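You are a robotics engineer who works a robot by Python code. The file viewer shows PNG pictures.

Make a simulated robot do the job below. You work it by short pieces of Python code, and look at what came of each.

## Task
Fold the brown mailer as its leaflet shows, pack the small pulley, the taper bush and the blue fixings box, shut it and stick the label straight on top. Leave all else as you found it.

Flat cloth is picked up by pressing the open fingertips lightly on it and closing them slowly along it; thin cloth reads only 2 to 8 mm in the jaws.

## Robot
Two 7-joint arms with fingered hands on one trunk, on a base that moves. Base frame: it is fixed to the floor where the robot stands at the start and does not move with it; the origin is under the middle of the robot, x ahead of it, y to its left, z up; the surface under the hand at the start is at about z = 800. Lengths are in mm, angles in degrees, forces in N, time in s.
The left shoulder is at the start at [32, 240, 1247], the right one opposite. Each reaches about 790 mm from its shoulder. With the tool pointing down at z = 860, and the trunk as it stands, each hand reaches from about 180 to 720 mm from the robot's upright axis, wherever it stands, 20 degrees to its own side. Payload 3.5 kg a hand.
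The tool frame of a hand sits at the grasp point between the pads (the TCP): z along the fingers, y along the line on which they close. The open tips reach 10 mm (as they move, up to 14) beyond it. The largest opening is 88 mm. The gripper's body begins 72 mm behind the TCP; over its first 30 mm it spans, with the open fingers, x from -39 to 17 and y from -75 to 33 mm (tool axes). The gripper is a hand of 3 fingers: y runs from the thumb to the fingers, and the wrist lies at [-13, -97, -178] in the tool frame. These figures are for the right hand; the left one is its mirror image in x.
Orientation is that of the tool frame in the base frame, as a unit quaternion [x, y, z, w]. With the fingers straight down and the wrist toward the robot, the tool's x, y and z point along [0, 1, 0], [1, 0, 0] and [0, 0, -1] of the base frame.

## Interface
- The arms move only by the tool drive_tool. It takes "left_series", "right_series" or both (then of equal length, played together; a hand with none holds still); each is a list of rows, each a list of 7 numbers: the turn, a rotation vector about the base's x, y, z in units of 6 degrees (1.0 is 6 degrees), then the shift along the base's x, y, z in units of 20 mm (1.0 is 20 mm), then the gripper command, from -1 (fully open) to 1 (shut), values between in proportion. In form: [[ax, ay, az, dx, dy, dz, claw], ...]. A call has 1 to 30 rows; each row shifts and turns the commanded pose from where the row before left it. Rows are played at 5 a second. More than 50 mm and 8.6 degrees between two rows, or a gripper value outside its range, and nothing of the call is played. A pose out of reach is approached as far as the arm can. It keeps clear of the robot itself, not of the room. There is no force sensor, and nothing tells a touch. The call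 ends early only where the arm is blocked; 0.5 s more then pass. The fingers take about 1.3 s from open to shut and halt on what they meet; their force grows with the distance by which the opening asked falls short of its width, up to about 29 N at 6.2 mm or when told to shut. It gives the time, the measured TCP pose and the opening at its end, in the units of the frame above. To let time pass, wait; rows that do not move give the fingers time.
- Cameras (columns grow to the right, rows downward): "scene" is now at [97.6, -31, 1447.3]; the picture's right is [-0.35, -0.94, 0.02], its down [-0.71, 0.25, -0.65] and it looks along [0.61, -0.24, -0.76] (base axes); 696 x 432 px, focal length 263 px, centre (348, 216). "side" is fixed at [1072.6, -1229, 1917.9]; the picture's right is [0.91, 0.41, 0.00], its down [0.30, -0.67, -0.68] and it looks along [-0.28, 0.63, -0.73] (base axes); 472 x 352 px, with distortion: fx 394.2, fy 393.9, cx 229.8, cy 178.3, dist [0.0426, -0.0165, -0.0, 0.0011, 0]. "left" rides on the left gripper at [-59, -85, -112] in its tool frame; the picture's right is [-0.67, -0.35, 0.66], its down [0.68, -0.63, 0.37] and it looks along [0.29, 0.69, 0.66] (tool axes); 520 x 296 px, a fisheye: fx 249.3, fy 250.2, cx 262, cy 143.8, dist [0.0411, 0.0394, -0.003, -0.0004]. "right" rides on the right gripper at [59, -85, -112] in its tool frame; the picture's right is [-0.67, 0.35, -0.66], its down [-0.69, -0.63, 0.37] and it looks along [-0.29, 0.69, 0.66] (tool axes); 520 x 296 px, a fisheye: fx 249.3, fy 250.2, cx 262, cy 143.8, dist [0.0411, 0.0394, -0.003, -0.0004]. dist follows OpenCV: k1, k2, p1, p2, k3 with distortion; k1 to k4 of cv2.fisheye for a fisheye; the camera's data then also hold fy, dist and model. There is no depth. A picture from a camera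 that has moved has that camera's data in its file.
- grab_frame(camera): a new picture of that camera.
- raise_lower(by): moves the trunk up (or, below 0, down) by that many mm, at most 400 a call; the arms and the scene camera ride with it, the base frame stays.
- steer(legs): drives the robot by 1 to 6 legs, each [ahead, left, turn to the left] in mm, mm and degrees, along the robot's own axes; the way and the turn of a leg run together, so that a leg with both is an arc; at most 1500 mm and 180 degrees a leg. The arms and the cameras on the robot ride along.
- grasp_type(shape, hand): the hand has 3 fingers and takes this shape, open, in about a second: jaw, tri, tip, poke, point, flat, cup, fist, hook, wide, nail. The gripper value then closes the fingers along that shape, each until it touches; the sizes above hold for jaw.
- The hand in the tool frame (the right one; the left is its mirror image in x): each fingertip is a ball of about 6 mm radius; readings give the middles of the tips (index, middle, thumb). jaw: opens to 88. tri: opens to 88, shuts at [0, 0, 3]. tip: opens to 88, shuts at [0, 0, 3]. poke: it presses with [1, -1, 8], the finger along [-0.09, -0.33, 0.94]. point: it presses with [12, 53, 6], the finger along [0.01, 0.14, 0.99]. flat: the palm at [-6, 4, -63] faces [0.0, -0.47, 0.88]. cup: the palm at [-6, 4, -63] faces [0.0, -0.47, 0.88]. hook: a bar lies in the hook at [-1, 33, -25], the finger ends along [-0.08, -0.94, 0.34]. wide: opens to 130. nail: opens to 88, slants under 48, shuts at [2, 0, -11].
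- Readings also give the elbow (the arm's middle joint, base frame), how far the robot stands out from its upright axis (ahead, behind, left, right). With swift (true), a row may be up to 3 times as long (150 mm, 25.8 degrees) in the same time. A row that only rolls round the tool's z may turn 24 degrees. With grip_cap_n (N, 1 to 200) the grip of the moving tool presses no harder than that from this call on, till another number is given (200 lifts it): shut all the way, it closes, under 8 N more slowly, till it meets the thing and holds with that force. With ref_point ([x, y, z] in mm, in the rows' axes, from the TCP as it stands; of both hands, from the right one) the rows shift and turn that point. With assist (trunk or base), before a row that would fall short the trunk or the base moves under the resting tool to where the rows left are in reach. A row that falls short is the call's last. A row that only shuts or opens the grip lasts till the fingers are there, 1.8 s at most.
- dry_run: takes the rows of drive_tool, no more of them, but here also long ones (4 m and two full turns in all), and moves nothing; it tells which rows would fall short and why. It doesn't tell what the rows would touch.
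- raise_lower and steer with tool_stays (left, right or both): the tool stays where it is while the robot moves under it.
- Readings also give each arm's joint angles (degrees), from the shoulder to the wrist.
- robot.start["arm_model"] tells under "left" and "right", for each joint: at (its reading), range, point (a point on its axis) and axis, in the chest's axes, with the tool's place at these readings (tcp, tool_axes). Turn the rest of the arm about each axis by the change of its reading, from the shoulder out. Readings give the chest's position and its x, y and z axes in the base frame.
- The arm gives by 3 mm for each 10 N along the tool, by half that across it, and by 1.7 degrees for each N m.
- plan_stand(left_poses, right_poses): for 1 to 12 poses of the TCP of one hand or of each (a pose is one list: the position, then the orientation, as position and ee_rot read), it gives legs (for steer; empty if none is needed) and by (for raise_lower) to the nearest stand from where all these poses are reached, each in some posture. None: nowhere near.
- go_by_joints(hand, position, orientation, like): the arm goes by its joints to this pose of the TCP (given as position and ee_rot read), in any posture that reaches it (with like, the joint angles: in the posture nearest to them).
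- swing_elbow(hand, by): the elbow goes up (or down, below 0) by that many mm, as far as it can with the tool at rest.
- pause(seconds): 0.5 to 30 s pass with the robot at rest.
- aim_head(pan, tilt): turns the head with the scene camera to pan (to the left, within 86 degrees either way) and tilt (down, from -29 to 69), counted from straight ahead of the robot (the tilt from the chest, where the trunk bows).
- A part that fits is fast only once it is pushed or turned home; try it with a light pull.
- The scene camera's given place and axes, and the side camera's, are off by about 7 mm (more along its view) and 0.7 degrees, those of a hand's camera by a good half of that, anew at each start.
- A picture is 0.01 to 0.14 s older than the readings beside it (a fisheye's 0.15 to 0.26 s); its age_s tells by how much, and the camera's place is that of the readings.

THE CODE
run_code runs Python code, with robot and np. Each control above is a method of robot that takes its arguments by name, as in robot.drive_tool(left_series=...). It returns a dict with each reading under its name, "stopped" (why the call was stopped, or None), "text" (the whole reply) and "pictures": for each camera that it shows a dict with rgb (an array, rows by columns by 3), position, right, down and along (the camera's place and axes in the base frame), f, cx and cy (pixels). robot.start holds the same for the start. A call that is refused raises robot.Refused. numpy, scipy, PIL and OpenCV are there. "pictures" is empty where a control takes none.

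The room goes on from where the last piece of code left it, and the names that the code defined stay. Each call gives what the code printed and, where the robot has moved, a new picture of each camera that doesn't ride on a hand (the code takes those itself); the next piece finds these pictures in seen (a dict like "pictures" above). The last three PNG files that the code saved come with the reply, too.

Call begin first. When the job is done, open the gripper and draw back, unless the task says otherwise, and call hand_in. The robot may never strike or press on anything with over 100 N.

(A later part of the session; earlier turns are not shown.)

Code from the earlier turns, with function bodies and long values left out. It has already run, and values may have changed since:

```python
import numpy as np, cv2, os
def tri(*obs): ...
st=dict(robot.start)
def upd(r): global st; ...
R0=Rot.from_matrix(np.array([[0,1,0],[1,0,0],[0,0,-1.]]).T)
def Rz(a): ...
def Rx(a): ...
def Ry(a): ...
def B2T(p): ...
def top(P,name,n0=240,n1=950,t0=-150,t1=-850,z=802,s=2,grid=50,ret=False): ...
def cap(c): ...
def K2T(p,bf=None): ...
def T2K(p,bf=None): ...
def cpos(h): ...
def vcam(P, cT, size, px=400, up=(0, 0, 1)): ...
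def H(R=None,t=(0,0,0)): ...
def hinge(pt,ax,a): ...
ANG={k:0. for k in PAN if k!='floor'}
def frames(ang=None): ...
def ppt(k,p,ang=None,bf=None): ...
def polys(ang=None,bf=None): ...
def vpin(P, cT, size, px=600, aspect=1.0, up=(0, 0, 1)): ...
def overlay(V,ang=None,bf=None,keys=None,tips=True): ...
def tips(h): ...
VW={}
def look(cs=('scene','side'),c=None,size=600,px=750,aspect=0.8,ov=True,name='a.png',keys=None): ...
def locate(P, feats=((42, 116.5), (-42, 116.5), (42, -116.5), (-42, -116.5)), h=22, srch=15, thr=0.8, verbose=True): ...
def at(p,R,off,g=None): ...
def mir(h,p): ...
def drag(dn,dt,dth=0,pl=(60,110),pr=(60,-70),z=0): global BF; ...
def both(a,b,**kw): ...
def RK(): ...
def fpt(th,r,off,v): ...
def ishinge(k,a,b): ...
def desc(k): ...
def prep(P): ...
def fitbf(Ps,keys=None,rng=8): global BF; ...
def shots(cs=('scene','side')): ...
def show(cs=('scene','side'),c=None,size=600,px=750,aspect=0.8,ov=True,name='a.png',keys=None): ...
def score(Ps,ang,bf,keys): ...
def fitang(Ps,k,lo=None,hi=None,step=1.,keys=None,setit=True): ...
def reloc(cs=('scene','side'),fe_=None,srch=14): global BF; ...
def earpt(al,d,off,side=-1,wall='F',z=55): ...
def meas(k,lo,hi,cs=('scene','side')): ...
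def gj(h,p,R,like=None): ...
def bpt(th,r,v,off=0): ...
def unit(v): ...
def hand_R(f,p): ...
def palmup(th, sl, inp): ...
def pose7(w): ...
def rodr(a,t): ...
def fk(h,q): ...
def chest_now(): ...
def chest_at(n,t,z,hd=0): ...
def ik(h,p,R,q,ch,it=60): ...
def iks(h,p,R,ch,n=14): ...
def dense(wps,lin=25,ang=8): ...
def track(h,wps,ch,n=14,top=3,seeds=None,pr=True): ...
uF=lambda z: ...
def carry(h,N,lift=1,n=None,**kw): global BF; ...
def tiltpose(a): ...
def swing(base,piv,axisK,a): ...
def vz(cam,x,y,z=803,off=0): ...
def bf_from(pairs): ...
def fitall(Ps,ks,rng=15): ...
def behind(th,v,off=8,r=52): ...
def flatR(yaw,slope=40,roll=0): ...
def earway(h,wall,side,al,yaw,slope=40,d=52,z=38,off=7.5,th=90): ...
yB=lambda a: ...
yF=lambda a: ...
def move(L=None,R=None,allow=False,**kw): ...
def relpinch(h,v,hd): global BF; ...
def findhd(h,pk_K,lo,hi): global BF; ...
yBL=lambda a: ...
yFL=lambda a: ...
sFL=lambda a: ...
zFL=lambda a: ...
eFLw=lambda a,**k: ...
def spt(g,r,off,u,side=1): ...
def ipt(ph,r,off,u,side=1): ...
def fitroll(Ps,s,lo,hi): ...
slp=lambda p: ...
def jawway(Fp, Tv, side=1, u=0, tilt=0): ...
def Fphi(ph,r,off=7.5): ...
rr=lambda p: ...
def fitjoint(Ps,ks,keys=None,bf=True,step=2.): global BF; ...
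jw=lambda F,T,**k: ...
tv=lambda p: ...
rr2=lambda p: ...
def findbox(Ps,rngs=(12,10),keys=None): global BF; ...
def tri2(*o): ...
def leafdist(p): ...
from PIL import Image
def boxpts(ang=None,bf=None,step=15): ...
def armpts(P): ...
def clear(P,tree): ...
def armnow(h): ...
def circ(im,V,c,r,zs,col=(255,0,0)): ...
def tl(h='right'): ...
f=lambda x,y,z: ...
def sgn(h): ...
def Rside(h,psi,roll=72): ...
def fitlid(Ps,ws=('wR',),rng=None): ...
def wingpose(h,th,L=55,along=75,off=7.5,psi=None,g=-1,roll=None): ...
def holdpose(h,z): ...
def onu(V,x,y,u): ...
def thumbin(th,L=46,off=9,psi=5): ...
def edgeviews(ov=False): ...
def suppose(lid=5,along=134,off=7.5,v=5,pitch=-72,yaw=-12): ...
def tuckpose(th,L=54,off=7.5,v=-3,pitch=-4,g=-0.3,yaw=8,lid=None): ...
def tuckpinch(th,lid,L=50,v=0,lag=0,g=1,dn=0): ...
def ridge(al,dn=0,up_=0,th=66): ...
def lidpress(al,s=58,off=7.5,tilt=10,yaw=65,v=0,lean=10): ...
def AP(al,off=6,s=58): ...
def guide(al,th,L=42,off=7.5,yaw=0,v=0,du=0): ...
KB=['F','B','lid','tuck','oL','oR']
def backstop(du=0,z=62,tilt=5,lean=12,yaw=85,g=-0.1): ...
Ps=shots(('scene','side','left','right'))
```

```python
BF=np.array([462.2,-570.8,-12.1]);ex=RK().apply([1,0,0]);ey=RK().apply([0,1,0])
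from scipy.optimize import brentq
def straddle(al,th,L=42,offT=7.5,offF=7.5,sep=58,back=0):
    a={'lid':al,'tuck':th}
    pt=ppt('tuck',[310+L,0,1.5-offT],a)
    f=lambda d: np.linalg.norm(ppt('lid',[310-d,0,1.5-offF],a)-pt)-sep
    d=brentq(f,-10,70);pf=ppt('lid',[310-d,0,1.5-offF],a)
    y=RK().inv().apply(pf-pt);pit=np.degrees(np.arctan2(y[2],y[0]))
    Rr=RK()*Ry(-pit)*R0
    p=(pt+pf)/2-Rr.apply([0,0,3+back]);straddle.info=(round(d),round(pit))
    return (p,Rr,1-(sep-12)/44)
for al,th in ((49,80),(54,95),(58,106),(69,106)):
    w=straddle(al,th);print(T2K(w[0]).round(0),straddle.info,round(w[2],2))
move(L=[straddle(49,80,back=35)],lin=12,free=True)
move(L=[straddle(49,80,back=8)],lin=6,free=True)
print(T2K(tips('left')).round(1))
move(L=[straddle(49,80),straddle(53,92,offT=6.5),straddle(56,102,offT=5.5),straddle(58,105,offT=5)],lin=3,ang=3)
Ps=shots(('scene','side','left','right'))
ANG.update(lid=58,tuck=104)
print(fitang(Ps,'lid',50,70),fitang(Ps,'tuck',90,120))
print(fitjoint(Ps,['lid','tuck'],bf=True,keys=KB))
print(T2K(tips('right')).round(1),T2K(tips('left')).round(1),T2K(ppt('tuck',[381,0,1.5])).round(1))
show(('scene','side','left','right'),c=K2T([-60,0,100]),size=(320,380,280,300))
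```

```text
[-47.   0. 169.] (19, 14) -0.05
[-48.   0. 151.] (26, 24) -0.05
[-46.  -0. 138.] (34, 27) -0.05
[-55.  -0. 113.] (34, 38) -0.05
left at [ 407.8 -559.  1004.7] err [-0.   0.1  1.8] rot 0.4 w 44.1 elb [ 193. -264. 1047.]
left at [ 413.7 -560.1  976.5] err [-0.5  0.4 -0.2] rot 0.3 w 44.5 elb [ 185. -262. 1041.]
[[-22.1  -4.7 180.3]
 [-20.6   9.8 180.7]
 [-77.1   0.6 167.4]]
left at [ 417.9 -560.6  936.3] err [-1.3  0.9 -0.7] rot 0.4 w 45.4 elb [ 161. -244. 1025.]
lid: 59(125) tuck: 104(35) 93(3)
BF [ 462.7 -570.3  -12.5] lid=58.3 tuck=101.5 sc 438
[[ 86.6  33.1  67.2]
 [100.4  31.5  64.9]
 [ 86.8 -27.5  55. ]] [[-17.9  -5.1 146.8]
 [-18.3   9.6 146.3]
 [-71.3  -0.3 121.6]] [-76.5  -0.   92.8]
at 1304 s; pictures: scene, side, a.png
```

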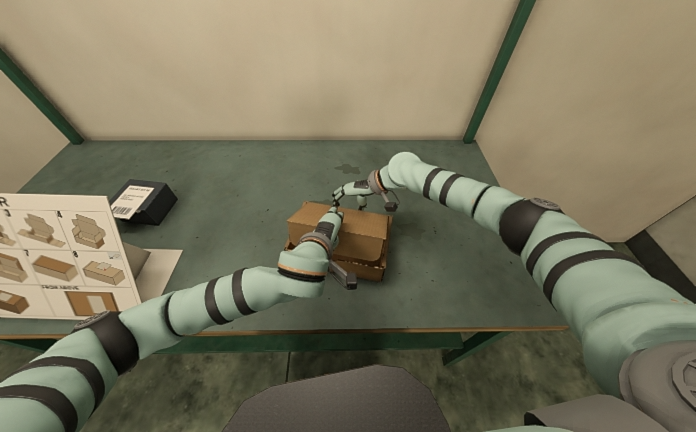

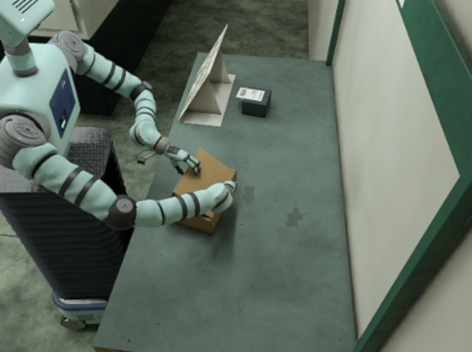

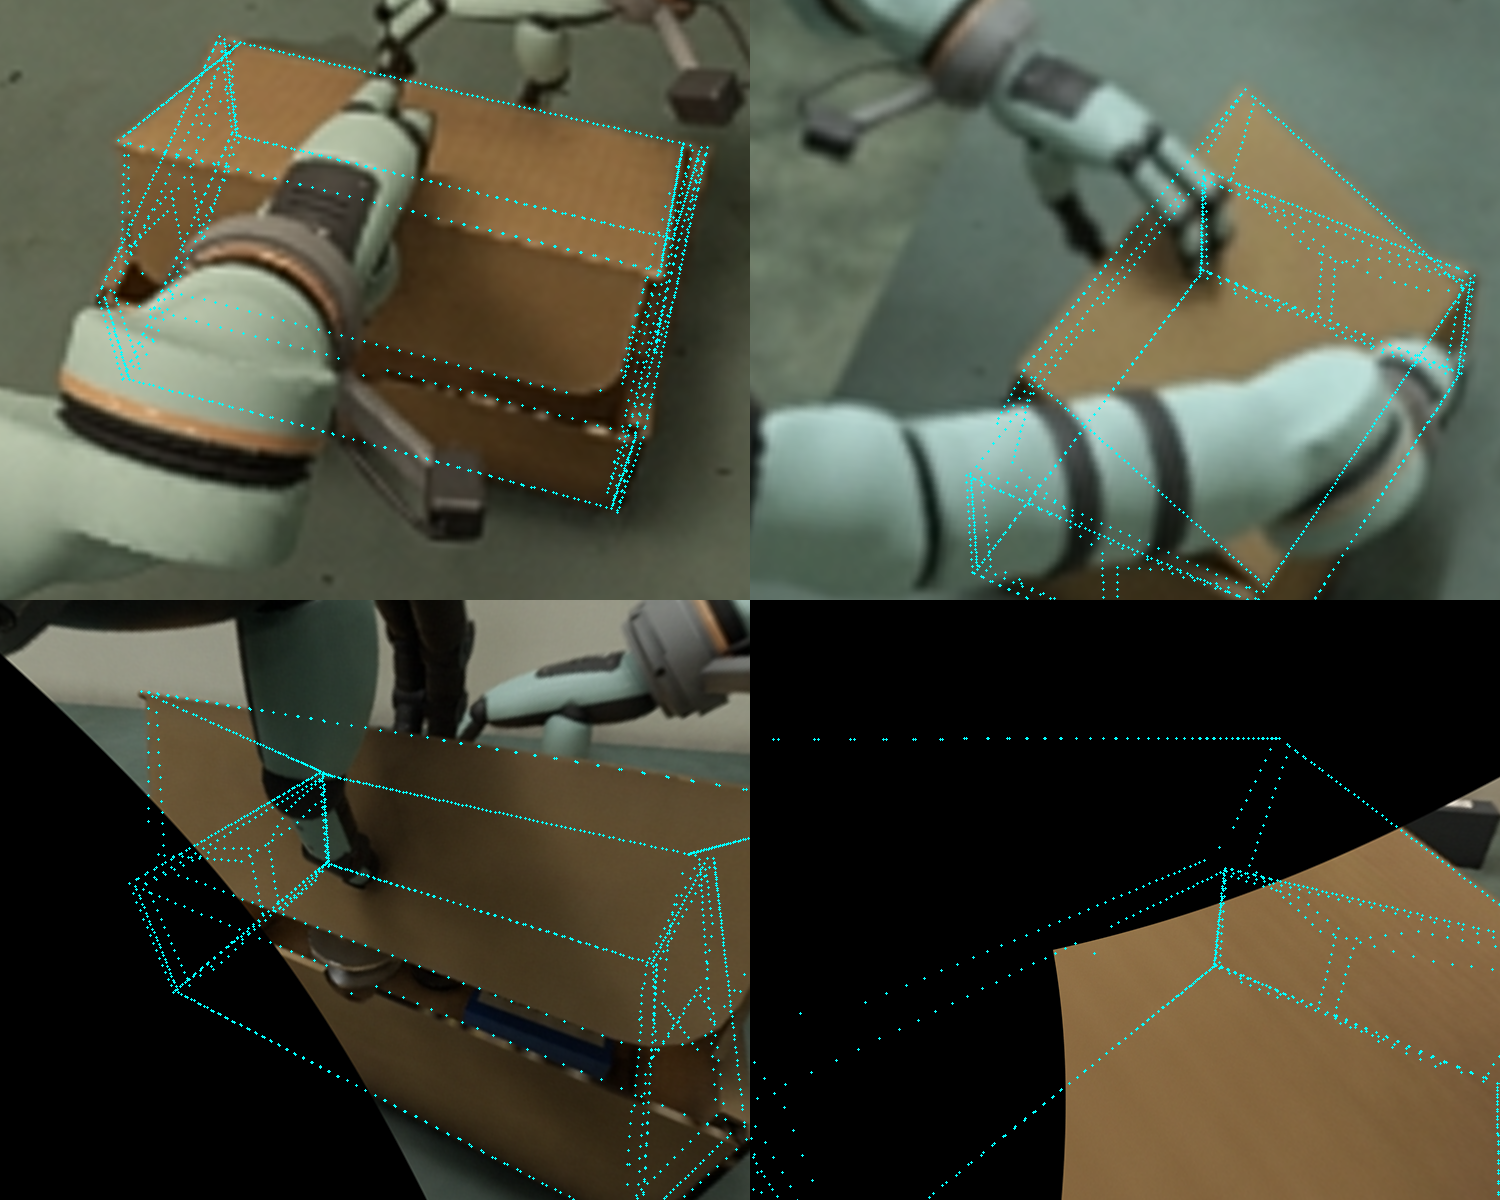

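```python
move(L=[straddle(59,106,offT=3.5),straddle(62,106,offT=3.5)],lin=2,ang=3)
Ps=shots(('scene','side','left','right'))
ANG.update(lid=62,tuck=106)
print(fitang(Ps,'lid',55,70),fitang(Ps,'tuck',95,120))
print(T2K(tips('left')).round(1),T2K(ppt('tuck',[381,0,1.5])).round(1))
show(('scene','left'),c=K2T([-70,-30,85]),size=(260,220),ov=False)
```

```text
left at [ 417.3 -560.   925.5] err [-1.2  0.5 -1.8] rot 0.4 w 46.2 elb [ 154. -241. 1020.]
lid: 63(142) tuck: 107(34) 97(7)
[[-19.3  -5.  137.4]
 [-19.5   9.7 136.9]
 [-71.3  -0.8 108.2]] [-70.5   0.   78.5]
at 1306 s; pictures: scene, side, a.png
```

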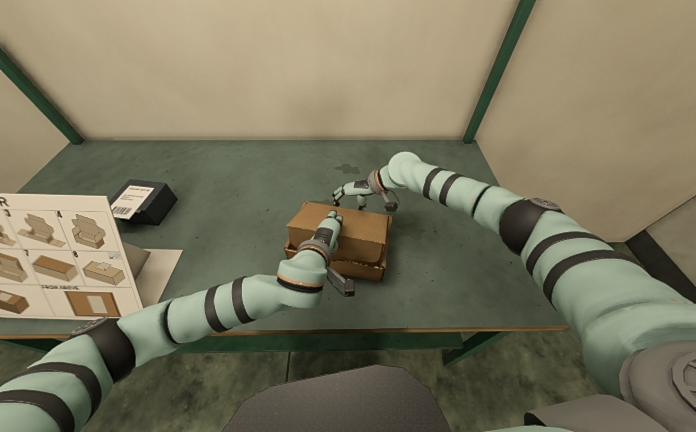

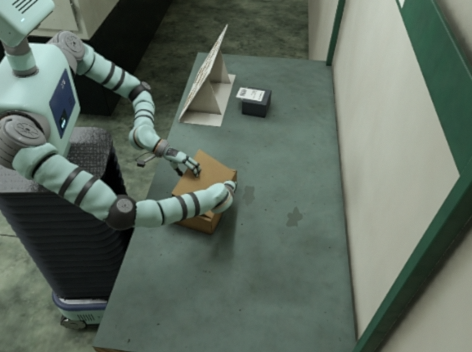

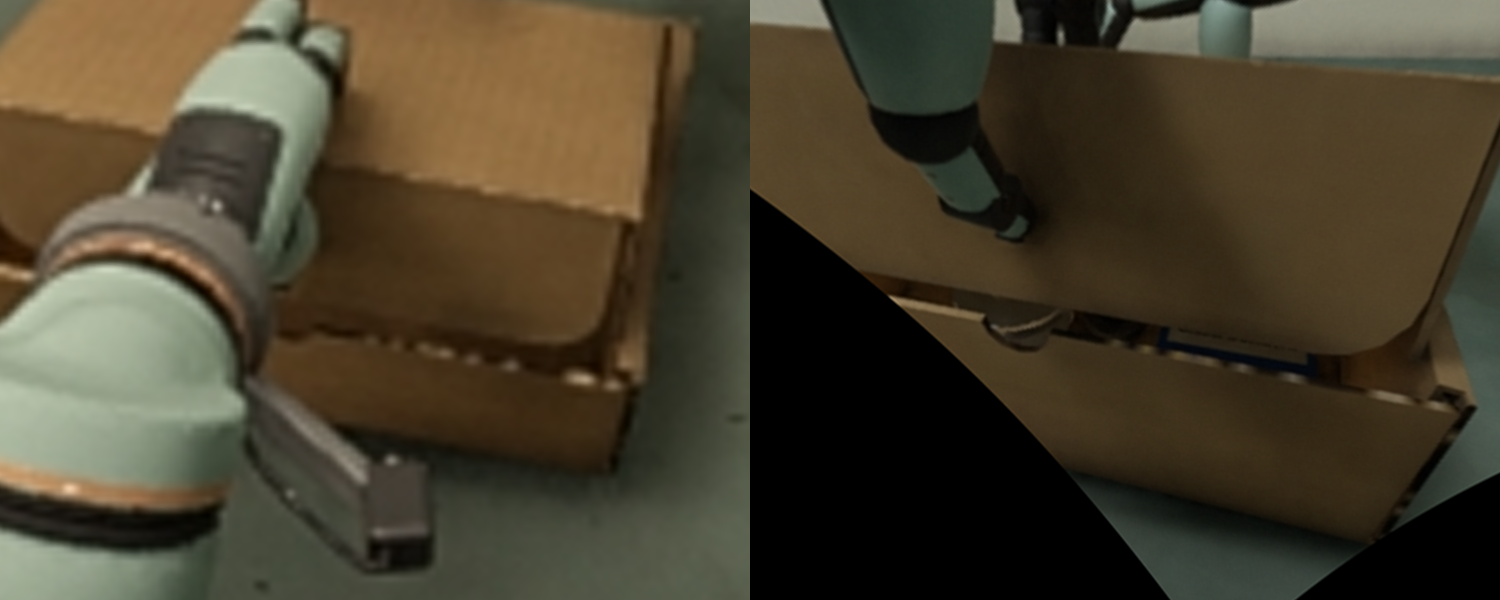

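```python
move(L=[straddle(65,105,offT=3.5),straddle(68.5,104,offT=4)],lin=2,ang=3)
Ps=shots(('scene','side','left','right'))
ANG.update(lid=69,tuck=105)
print(fitang(Ps,'lid',60,76))
print(T2K(tips('left')).round(1))
show(('scene','left'),c=K2T([-70,-10,85]),size=(300,240),ov=False)
```

```text
left at [ 410.  -558.4  913.6] err [-1.7  0.6  0. ] rot 0.4 w 42.7 elb [ 135. -236. 1006.]
lid: 68(109)
[[-29.8  -5.4 126.2]
 [-30.3   8.5 127.7]
 [-75.4   0.6  93.2]]
at 1308 s; pictures: scene, side, a.png
```

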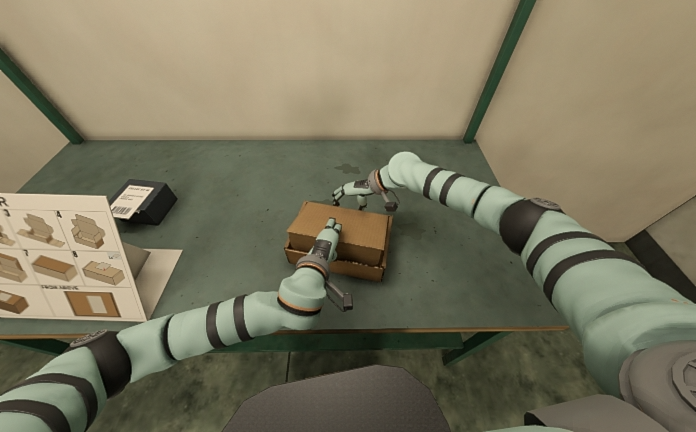

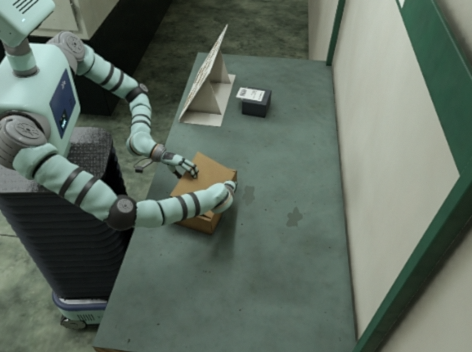

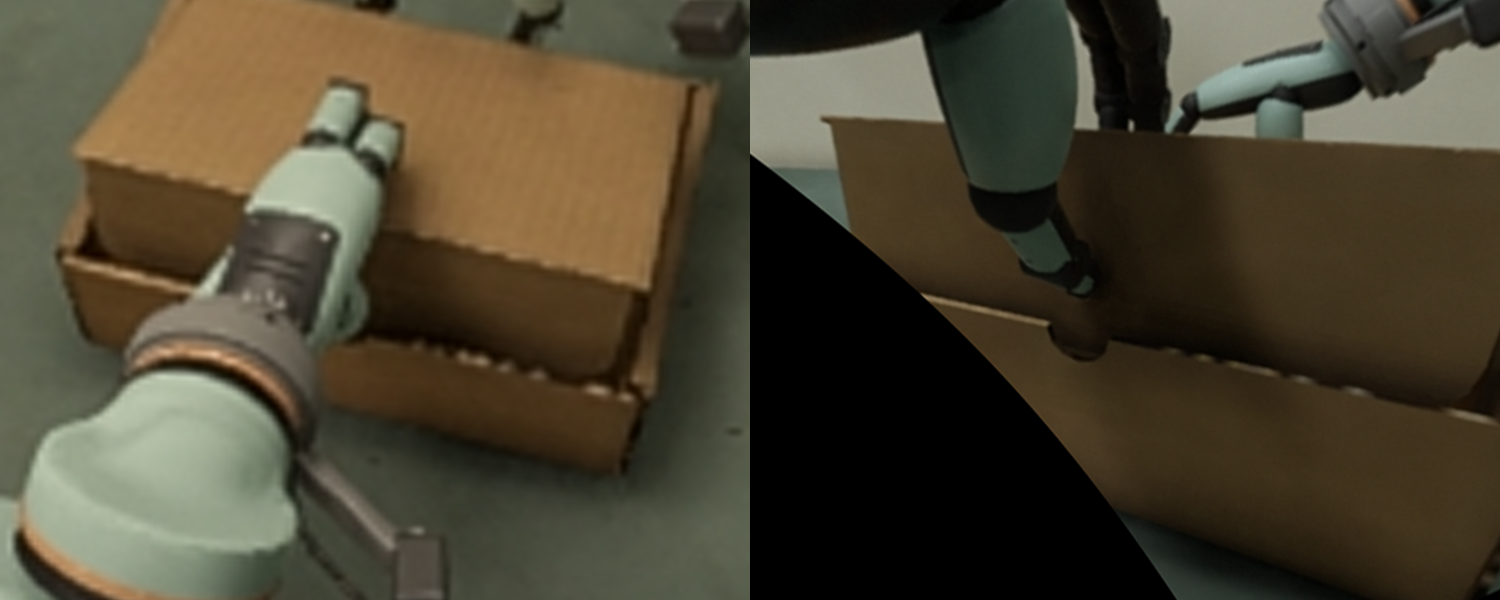

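```python
def fpress(al,pit,s=119,off=7.5):
    pf=ppt('lid',[156+s,0,1.5-off],{'lid':al});return at(pf,RK()*Ry(-pit)*R0,[0,29,3],-0.05)
print(T2K(fpress(68.5,37)[0]).round(1),T2K(cpos('left')).round(1))
move(L=[fpress(68.5,30),fpress(69,15),fpress(70,4)],lin=4,ang=4)
move(L=[fpress(76,4),fpress(84,4)],lin=3)
Ps=shots(('scene','side','left','right'))
ANG.update(lid=84,tuck=96)
print(fitang(Ps,'lid',72,92))
print(T2K(tips('left')).round(1))
show(('scene','left'),c=K2T([-40,-10,75]),size=(340,280),ov=False)
```

```text
[-53.9   0.  114.1] [-52.2   0.  113.6]
left at [ 404.5 -556.9  927.6] err [-0.3  0.6  0.3] rot 0.2 w 46.5 elb [ 186. -261. 1040.]
left at [ 394.4 -553.6  901.3] err [-2.3  2.1  1.9] rot 0.4 w 46.1 elb [ 172. -258. 1028.]
lid: 86(77) 77(12)
[[-40.7  -3.  100.7]
 [-41.1  11.2 100.9]
 [-99.3   1.9  95.3]]
at 1313 s; pictures: scene, side, a.png
```

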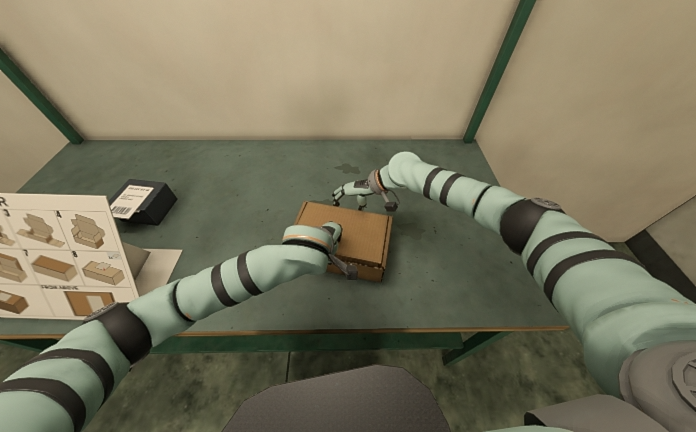

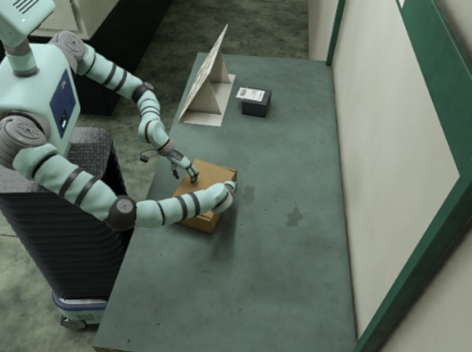

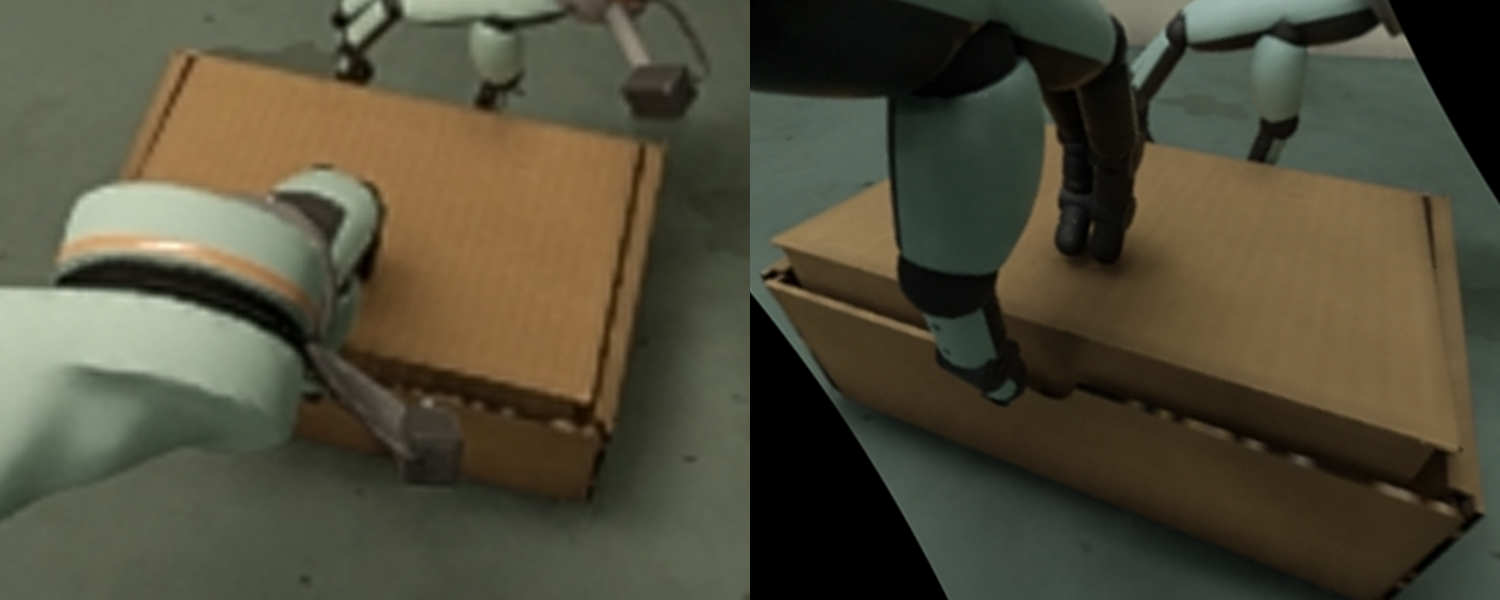

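```python
move(L=[fpress(88,2),fpress(92,2)],lin=2)
print(T2K(tips('left')).round(1))
move(R=[backstop(du=14,z=59),backstop(du=14,z=130)],lin=10)
move(R=[(K2T([40,-140,170]),RK()*Rz(55)*Rx(10)*R0,0),(K2T([-20,-215,130]),RK()*Rz(45)*Ry(-20)*R0,0)],free=True)
upd(robot.pause(seconds=8))
look(('scene','left','side','right'),c=K2T([-30,-10,75]),size=(340,280,340,300),ov=False,name='b.png')
move(L=[fpress(88,2),fpress(90,2,off=45)],lin=5)
upd(robot.pause(seconds=3))
look(('scene','left','side','right'),c=K2T([-30,-10,75]),size=(340,280,340,300),ov=False)
```

```text
left at [ 394.1 -554.   885.5] err [-1.   1.4  1.6] rot 0.5 w 46.9 elb [ 172. -263. 1028.]
[[-41.   -3.3  83.8]
 [-40.8  11.1  83.7]
 [-99.7   1.5  80.5]]
right at [ 567.3 -593.6  933. ] err [2.5 0.1 0.3] rot 0.3 w 48.8 elb [ 324. -891. 1136.]
right at [ 397.6 -775.2  929.6] err [ 0.8  0.8 -0.4] rot 0.2 w 44.5 elb [  143. -1093.  1186.]
left at [ 396.4 -555.7  925.1] err [ 1.1 -0.3 -0.4] rot 0.3 w 45.6 elb [ 183. -261. 1037.]
at 1333 s; pictures: scene, side, b.png, a.png
```

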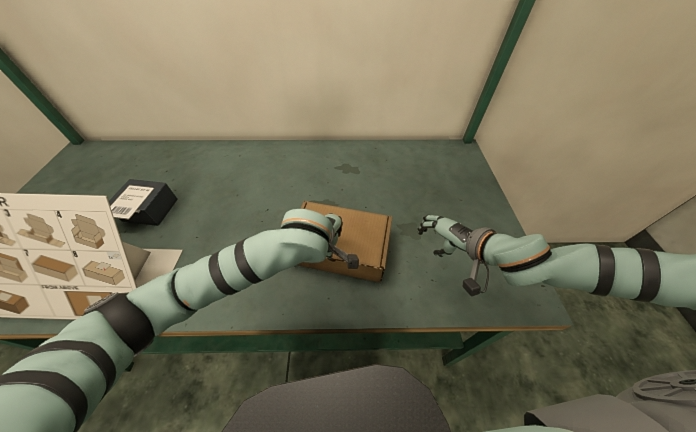

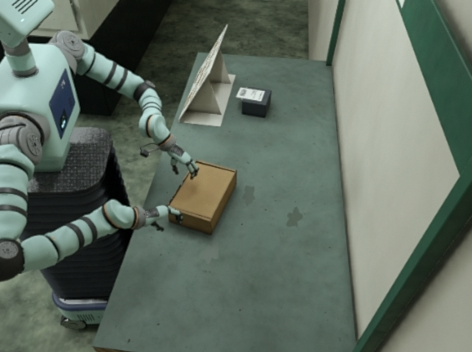

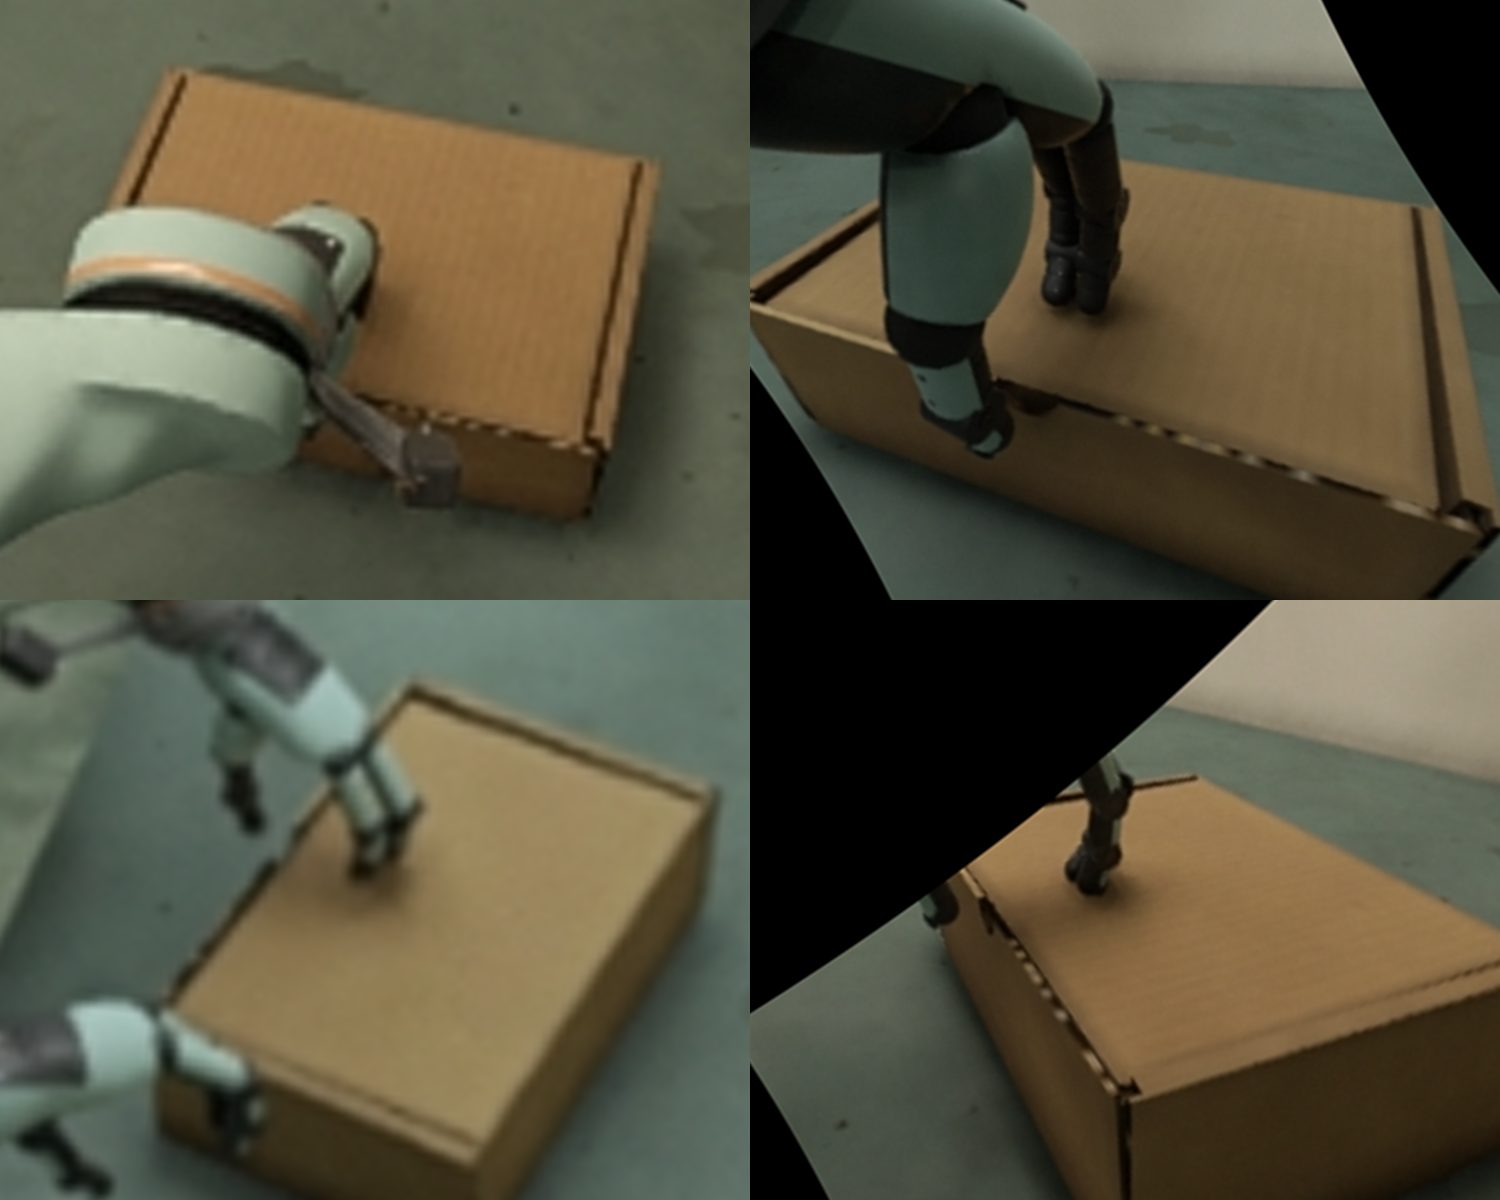

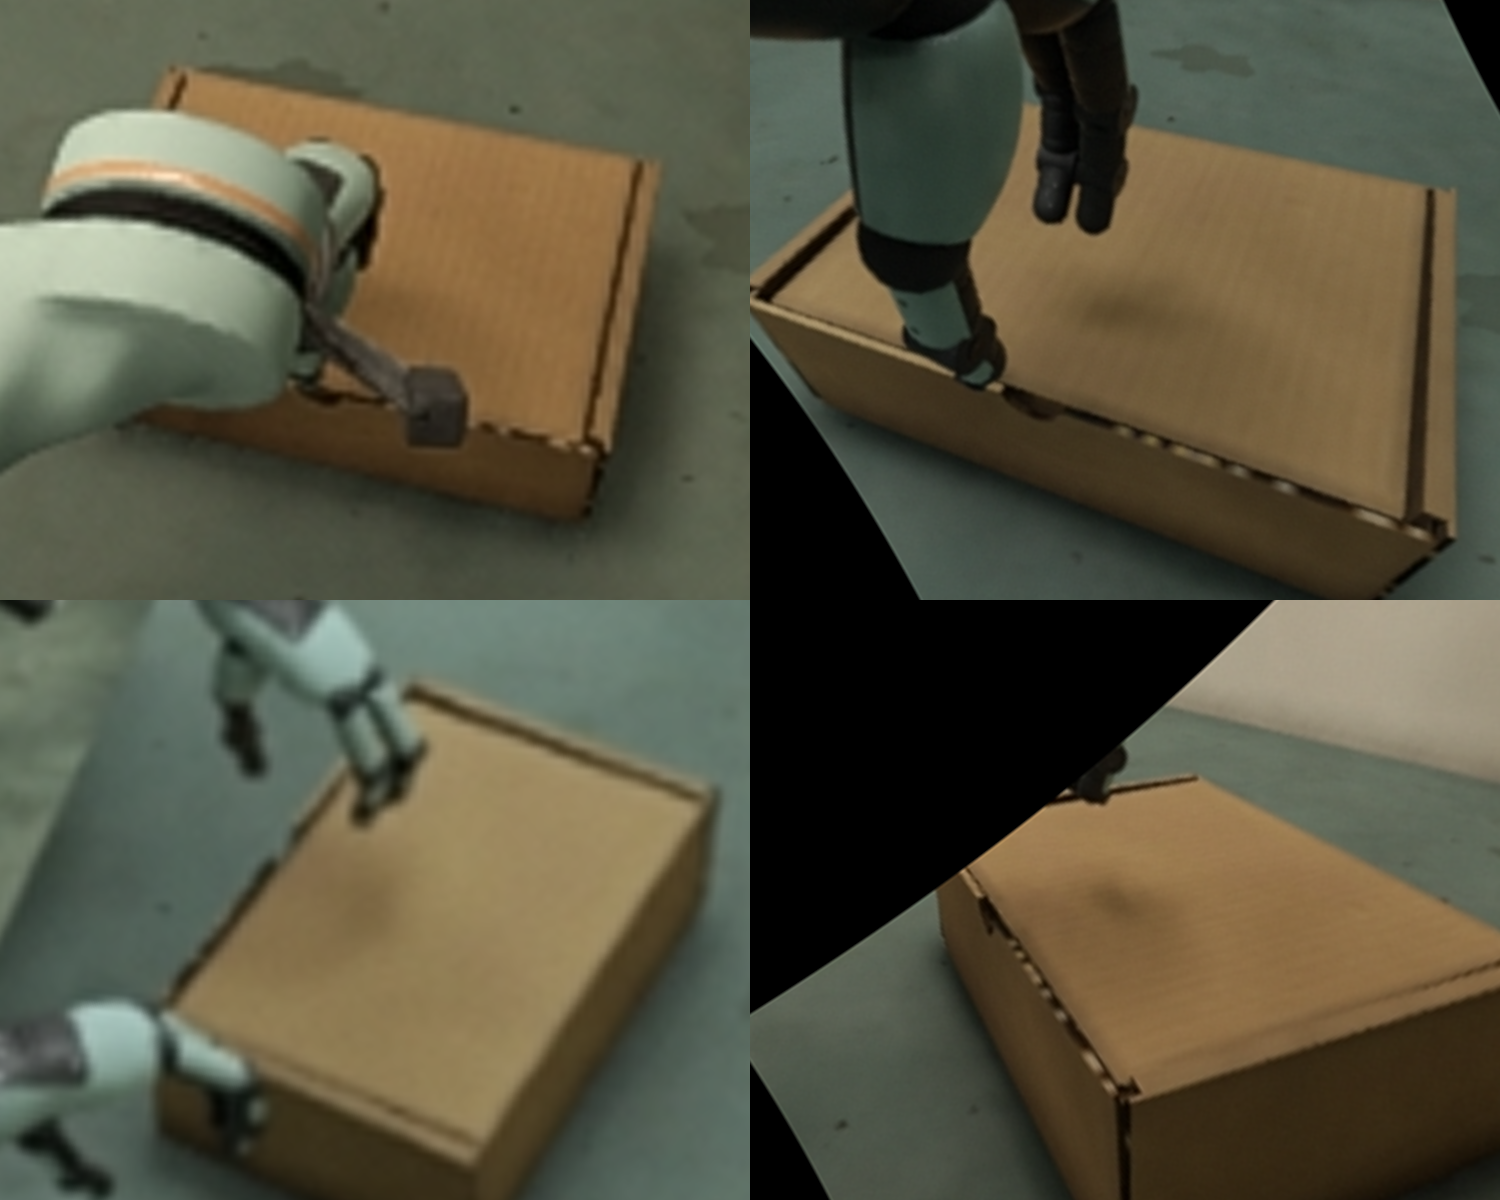

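```python
move(L=[(K2T([-60,120,200]),RK()*Rz(-10)*R0,-0.05),(K2T([-20,200,170]),RK()*Rz(-30)*Ry(-10)*R0,-0.05)],free=True)
ANG.update(lid=91,tuck=89,wL=90,wR=90,F=89)
Ps=shots(('scene','side','left','right'))
print(fitjoint(Ps,['F'],bf=True,keys=['F','B','oL','oR','sL','sR','lid']))
show(('scene','side','left','right'),c=K2T([0,0,60]),size=(380,380,380,380),name='b.png')
LAB=np.array([590,90,875.])
ims=[]
for k,Pk in (('ra',VW['ra']),('rb',VW['rb']),('rc',VW['rc']),('ls',VW['scene0'])):
    V=vpin(Pk,LAB,240,750,0.8);VW[k+'v']=V;ims.append(V['rgb'])
Image.fromarray(np.vstack([np.hstack(ims[:2]),np.hstack(ims[2:])])).save('a.png')
```

```text
left at [ 486.3 -369.   969. ] err [-0.   1.7 -1. ] rot 0.2 w 45.6 elb [ 146. -142. 1087.]
BF [ 461.5 -569.5  -12.5] F=90.7 sc 1124
at 1336 s; pictures: scene, side, b.png, a.png
```

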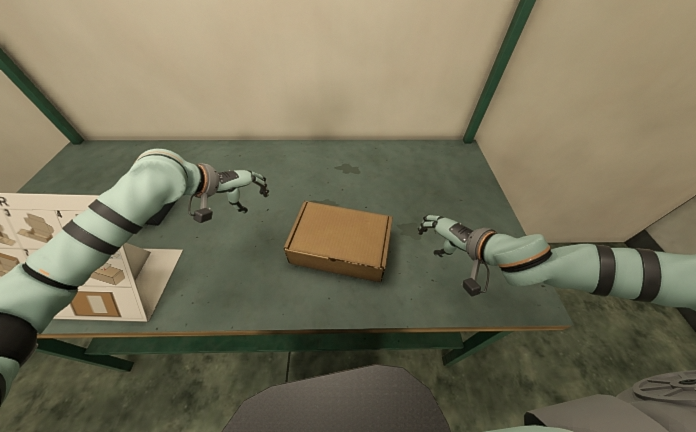

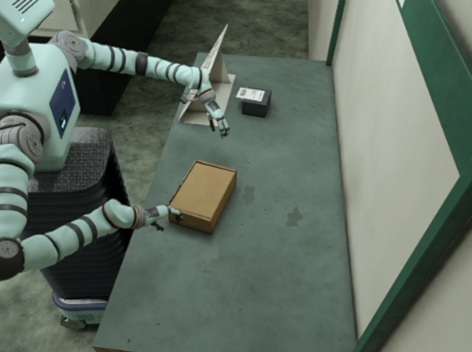

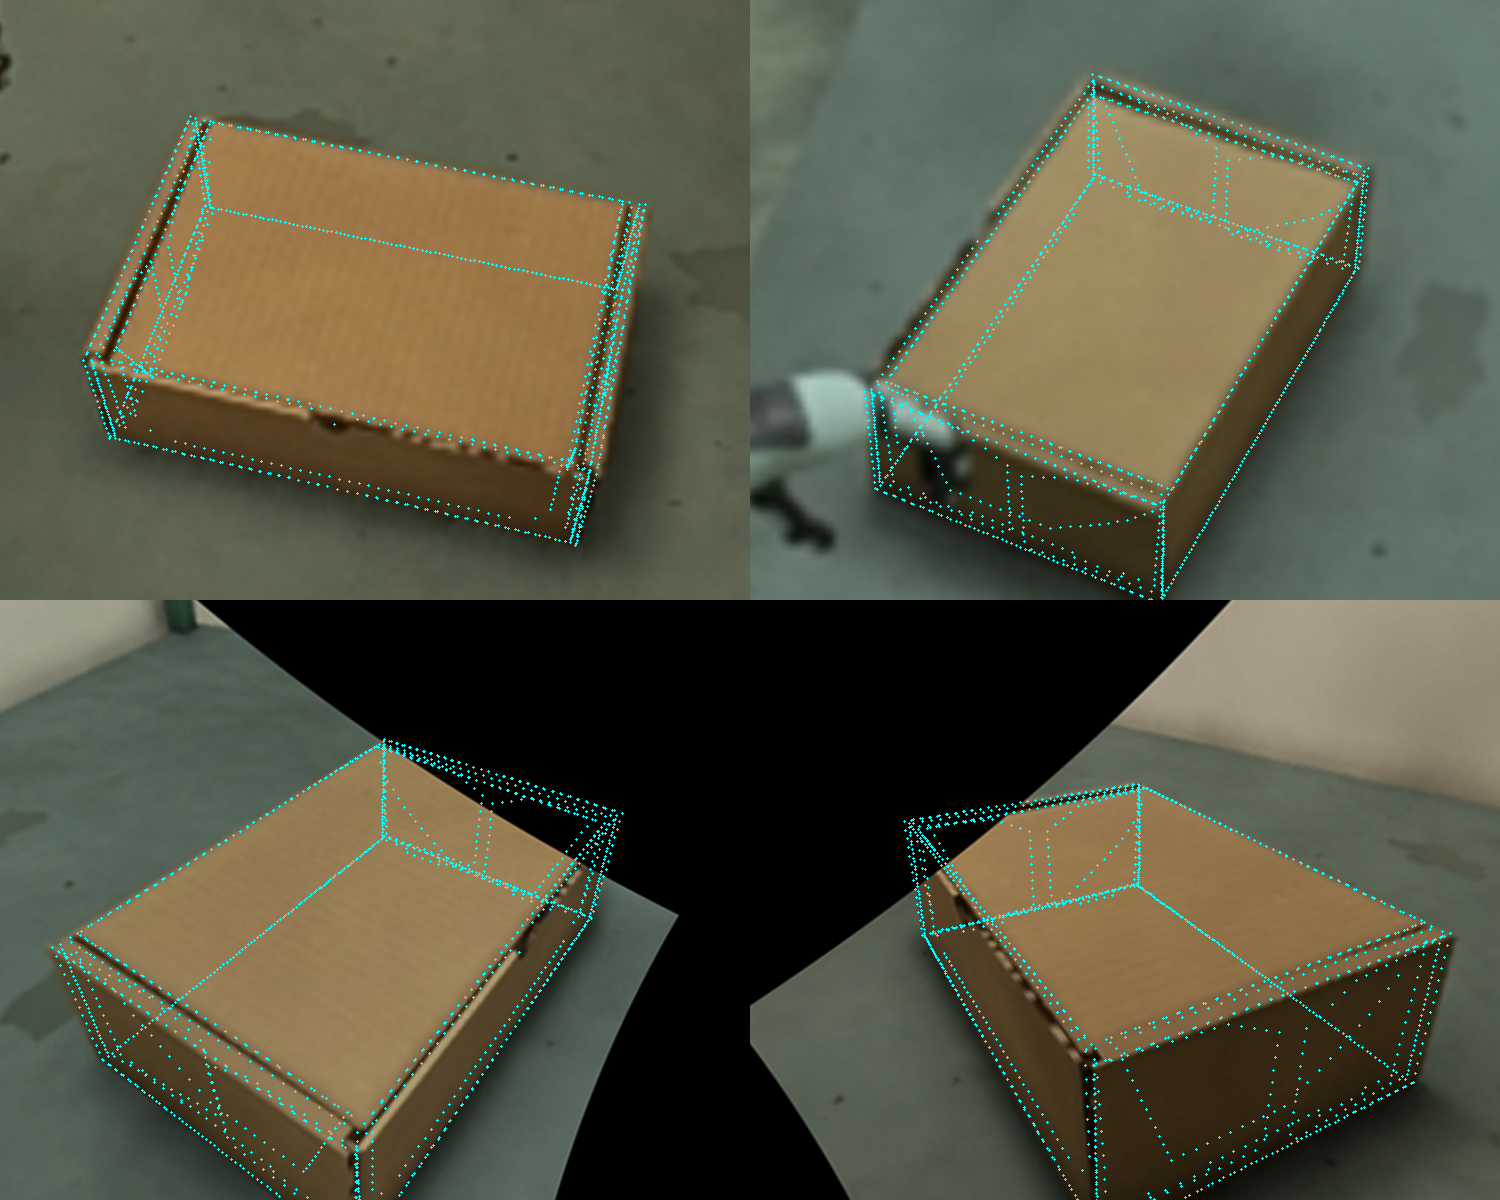

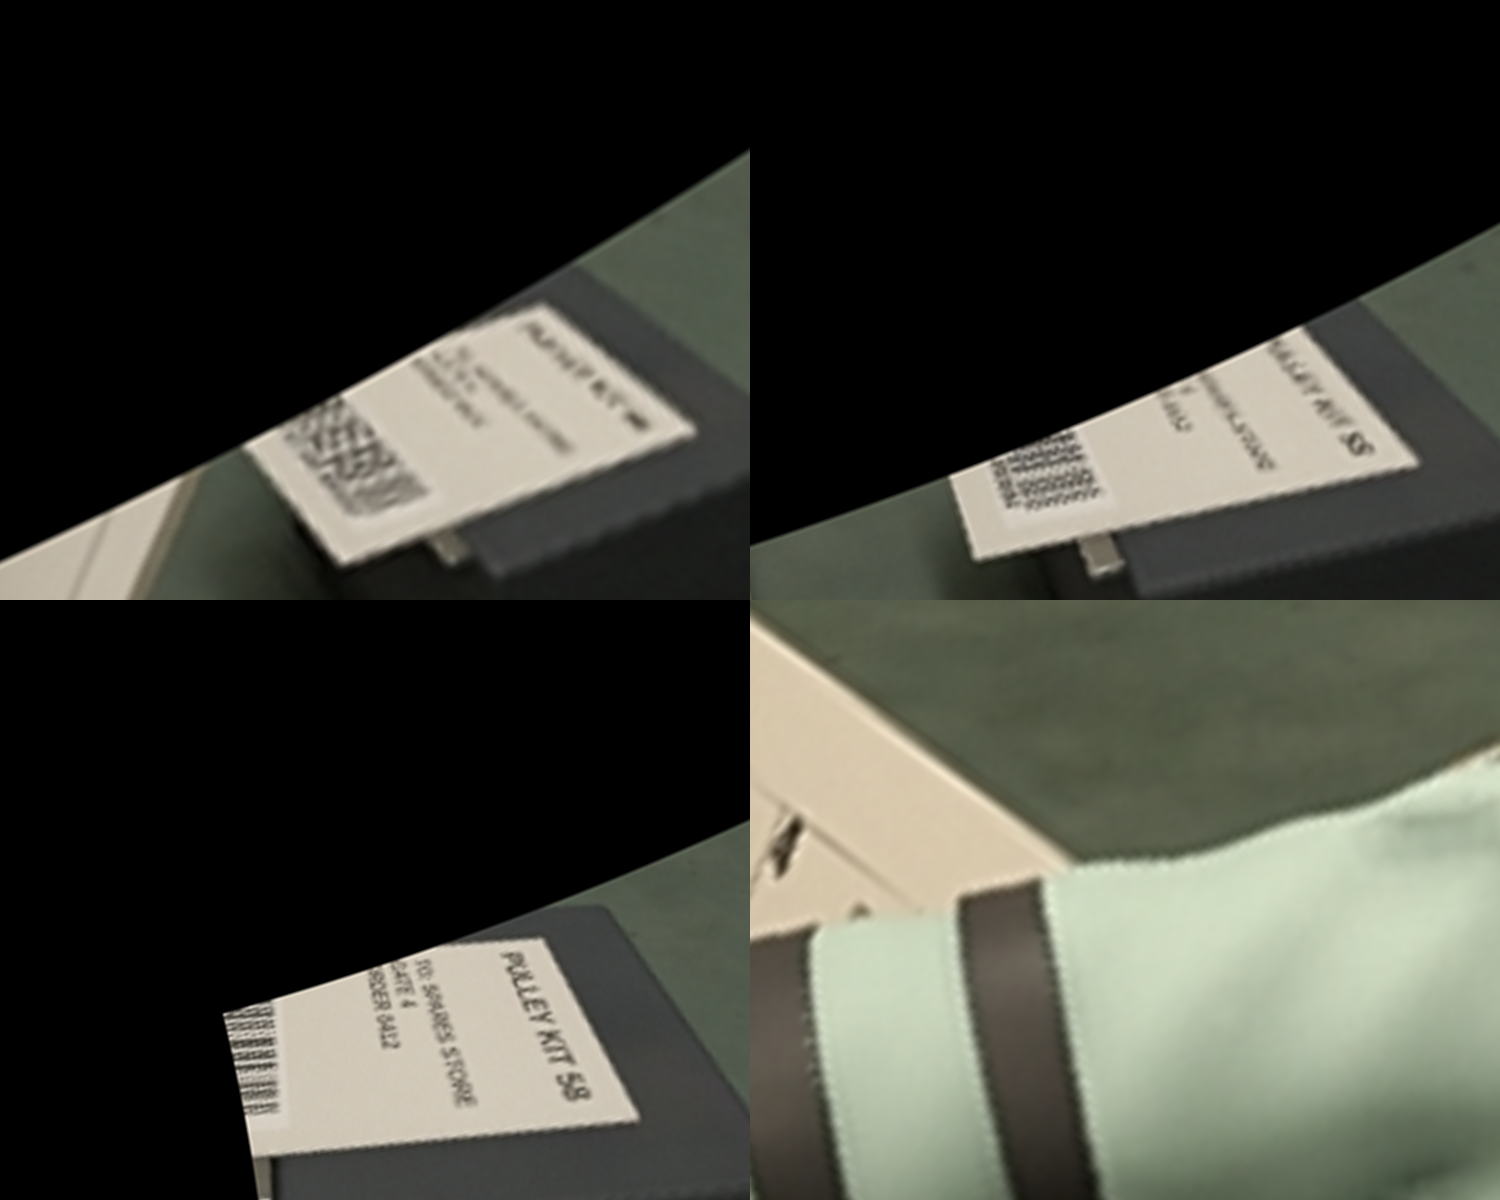

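```python
A,Bv,C=VW['rav'],VW['rbv'],VW['rcv']
pts={}
for nm,obs in dict(nearR=[(A,342,564),(Bv,225,559)],farR=[(A,697,432),(Bv,670,463),(C,640,520)],farL=[(A,546,304),(C,543,338)],blockNR=[(A,495,573),(Bv,388,592)],bar=[(A,455,562),(Bv,355,572)]).items():
    X,res=tri(*obs);pts[nm]=B2T(X);print(nm,pts[nm].round(1),res)
print(np.linalg.norm(pts['farR']-pts['nearR']),np.linalg.norm(pts['farR']-pts['farL']))
print([round(leafdist(a)) for a in armpts(armnow('left'))])
top(VW['side0'],'a.png',n0=380,n1=760,t0=330,t1=-160,z=float(pts['farR'][2]),s=2.5,grid=50)
```

```text
nearR [505.4  -7.5 877.1] [0.1, 0.1]
farR [622.8 -18.9 872.7] [0.4, 0.7, 0.5]
farL [633.   56.3 874. ] [0.0, 0.0]
blockNR [534.2 -32.9 876.7] [0.0, 0.0]
bar [532.3 -19.8 872.4] [0.2, 0.2]
118.05155653357565 75.8576298074228
[511, 471, 430, 390, 351, 312, 275, 239, 239, 218, 198, 181, 165, 154, 146, 144, 149, 160]
at 1336 s; pictures: a.png
```

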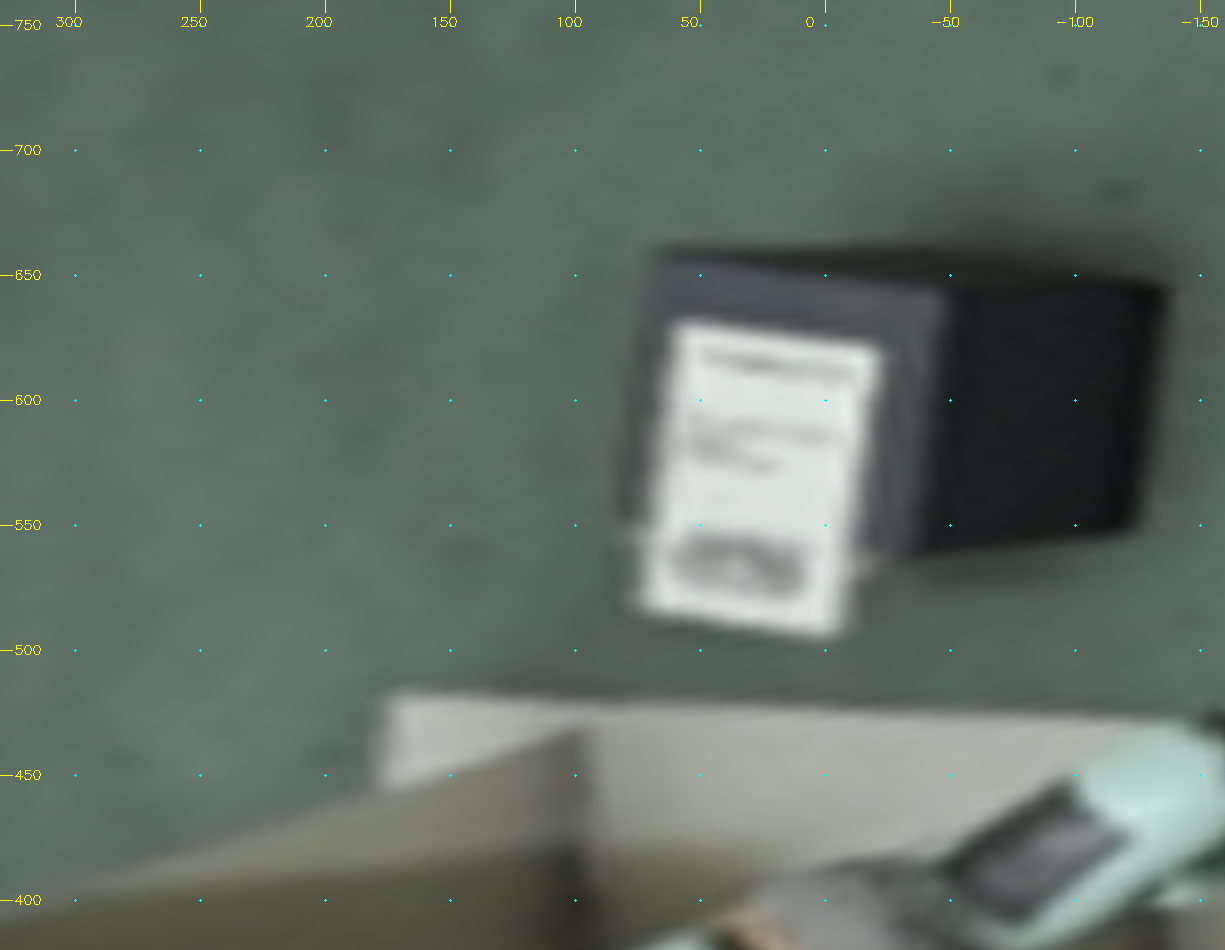

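```python
S=VW['side0']
V1=vpin(S,np.array([420,0,920.]),520,750,0.9);V2=vpin(VW['ra'],np.array([440,-40,880.]),330,750,0.9)
VW['v1']=V1;VW['v2']=V2
Image.fromarray(np.hstack([V1['rgb'],V2['rgb']])).save('a.png')
move(L=[(K2T([-10,215,130]),RK()*Rz(20)*Ry(-15)*R0,-0.05),([500,-330,930],Rz(55)*Ry(-20)*R0,-0.05)],dry=True)
ch=chest_now();q=np.array(st['left_joint angles'])
for p,Rr in (([480,-350,940],Rz(10)*Ry(-15)*R0),([500,-330,930],Rz(55)*Ry(-20)*R0)):
    q,e,P=ik('left',p,Rr,q,ch);print(q.round(0),round(e),min(leafdist(a) for a in armpts(P)).round())
```

```text
every row is in reach
left fingertips at the last pose, as now bent (base frame): [[586.0, -151.0, 937.0], [573.0, -147.0, 937.0], [564.0, -201.0, 917.0]]
[ 34.  28. -33. 104.  30. -88.  74.] 0 216.0
[  39.    3.  -26.   81.    2. -116.  110.] 0 271.0
at 1336 s; pictures: scene, side, a.png
```

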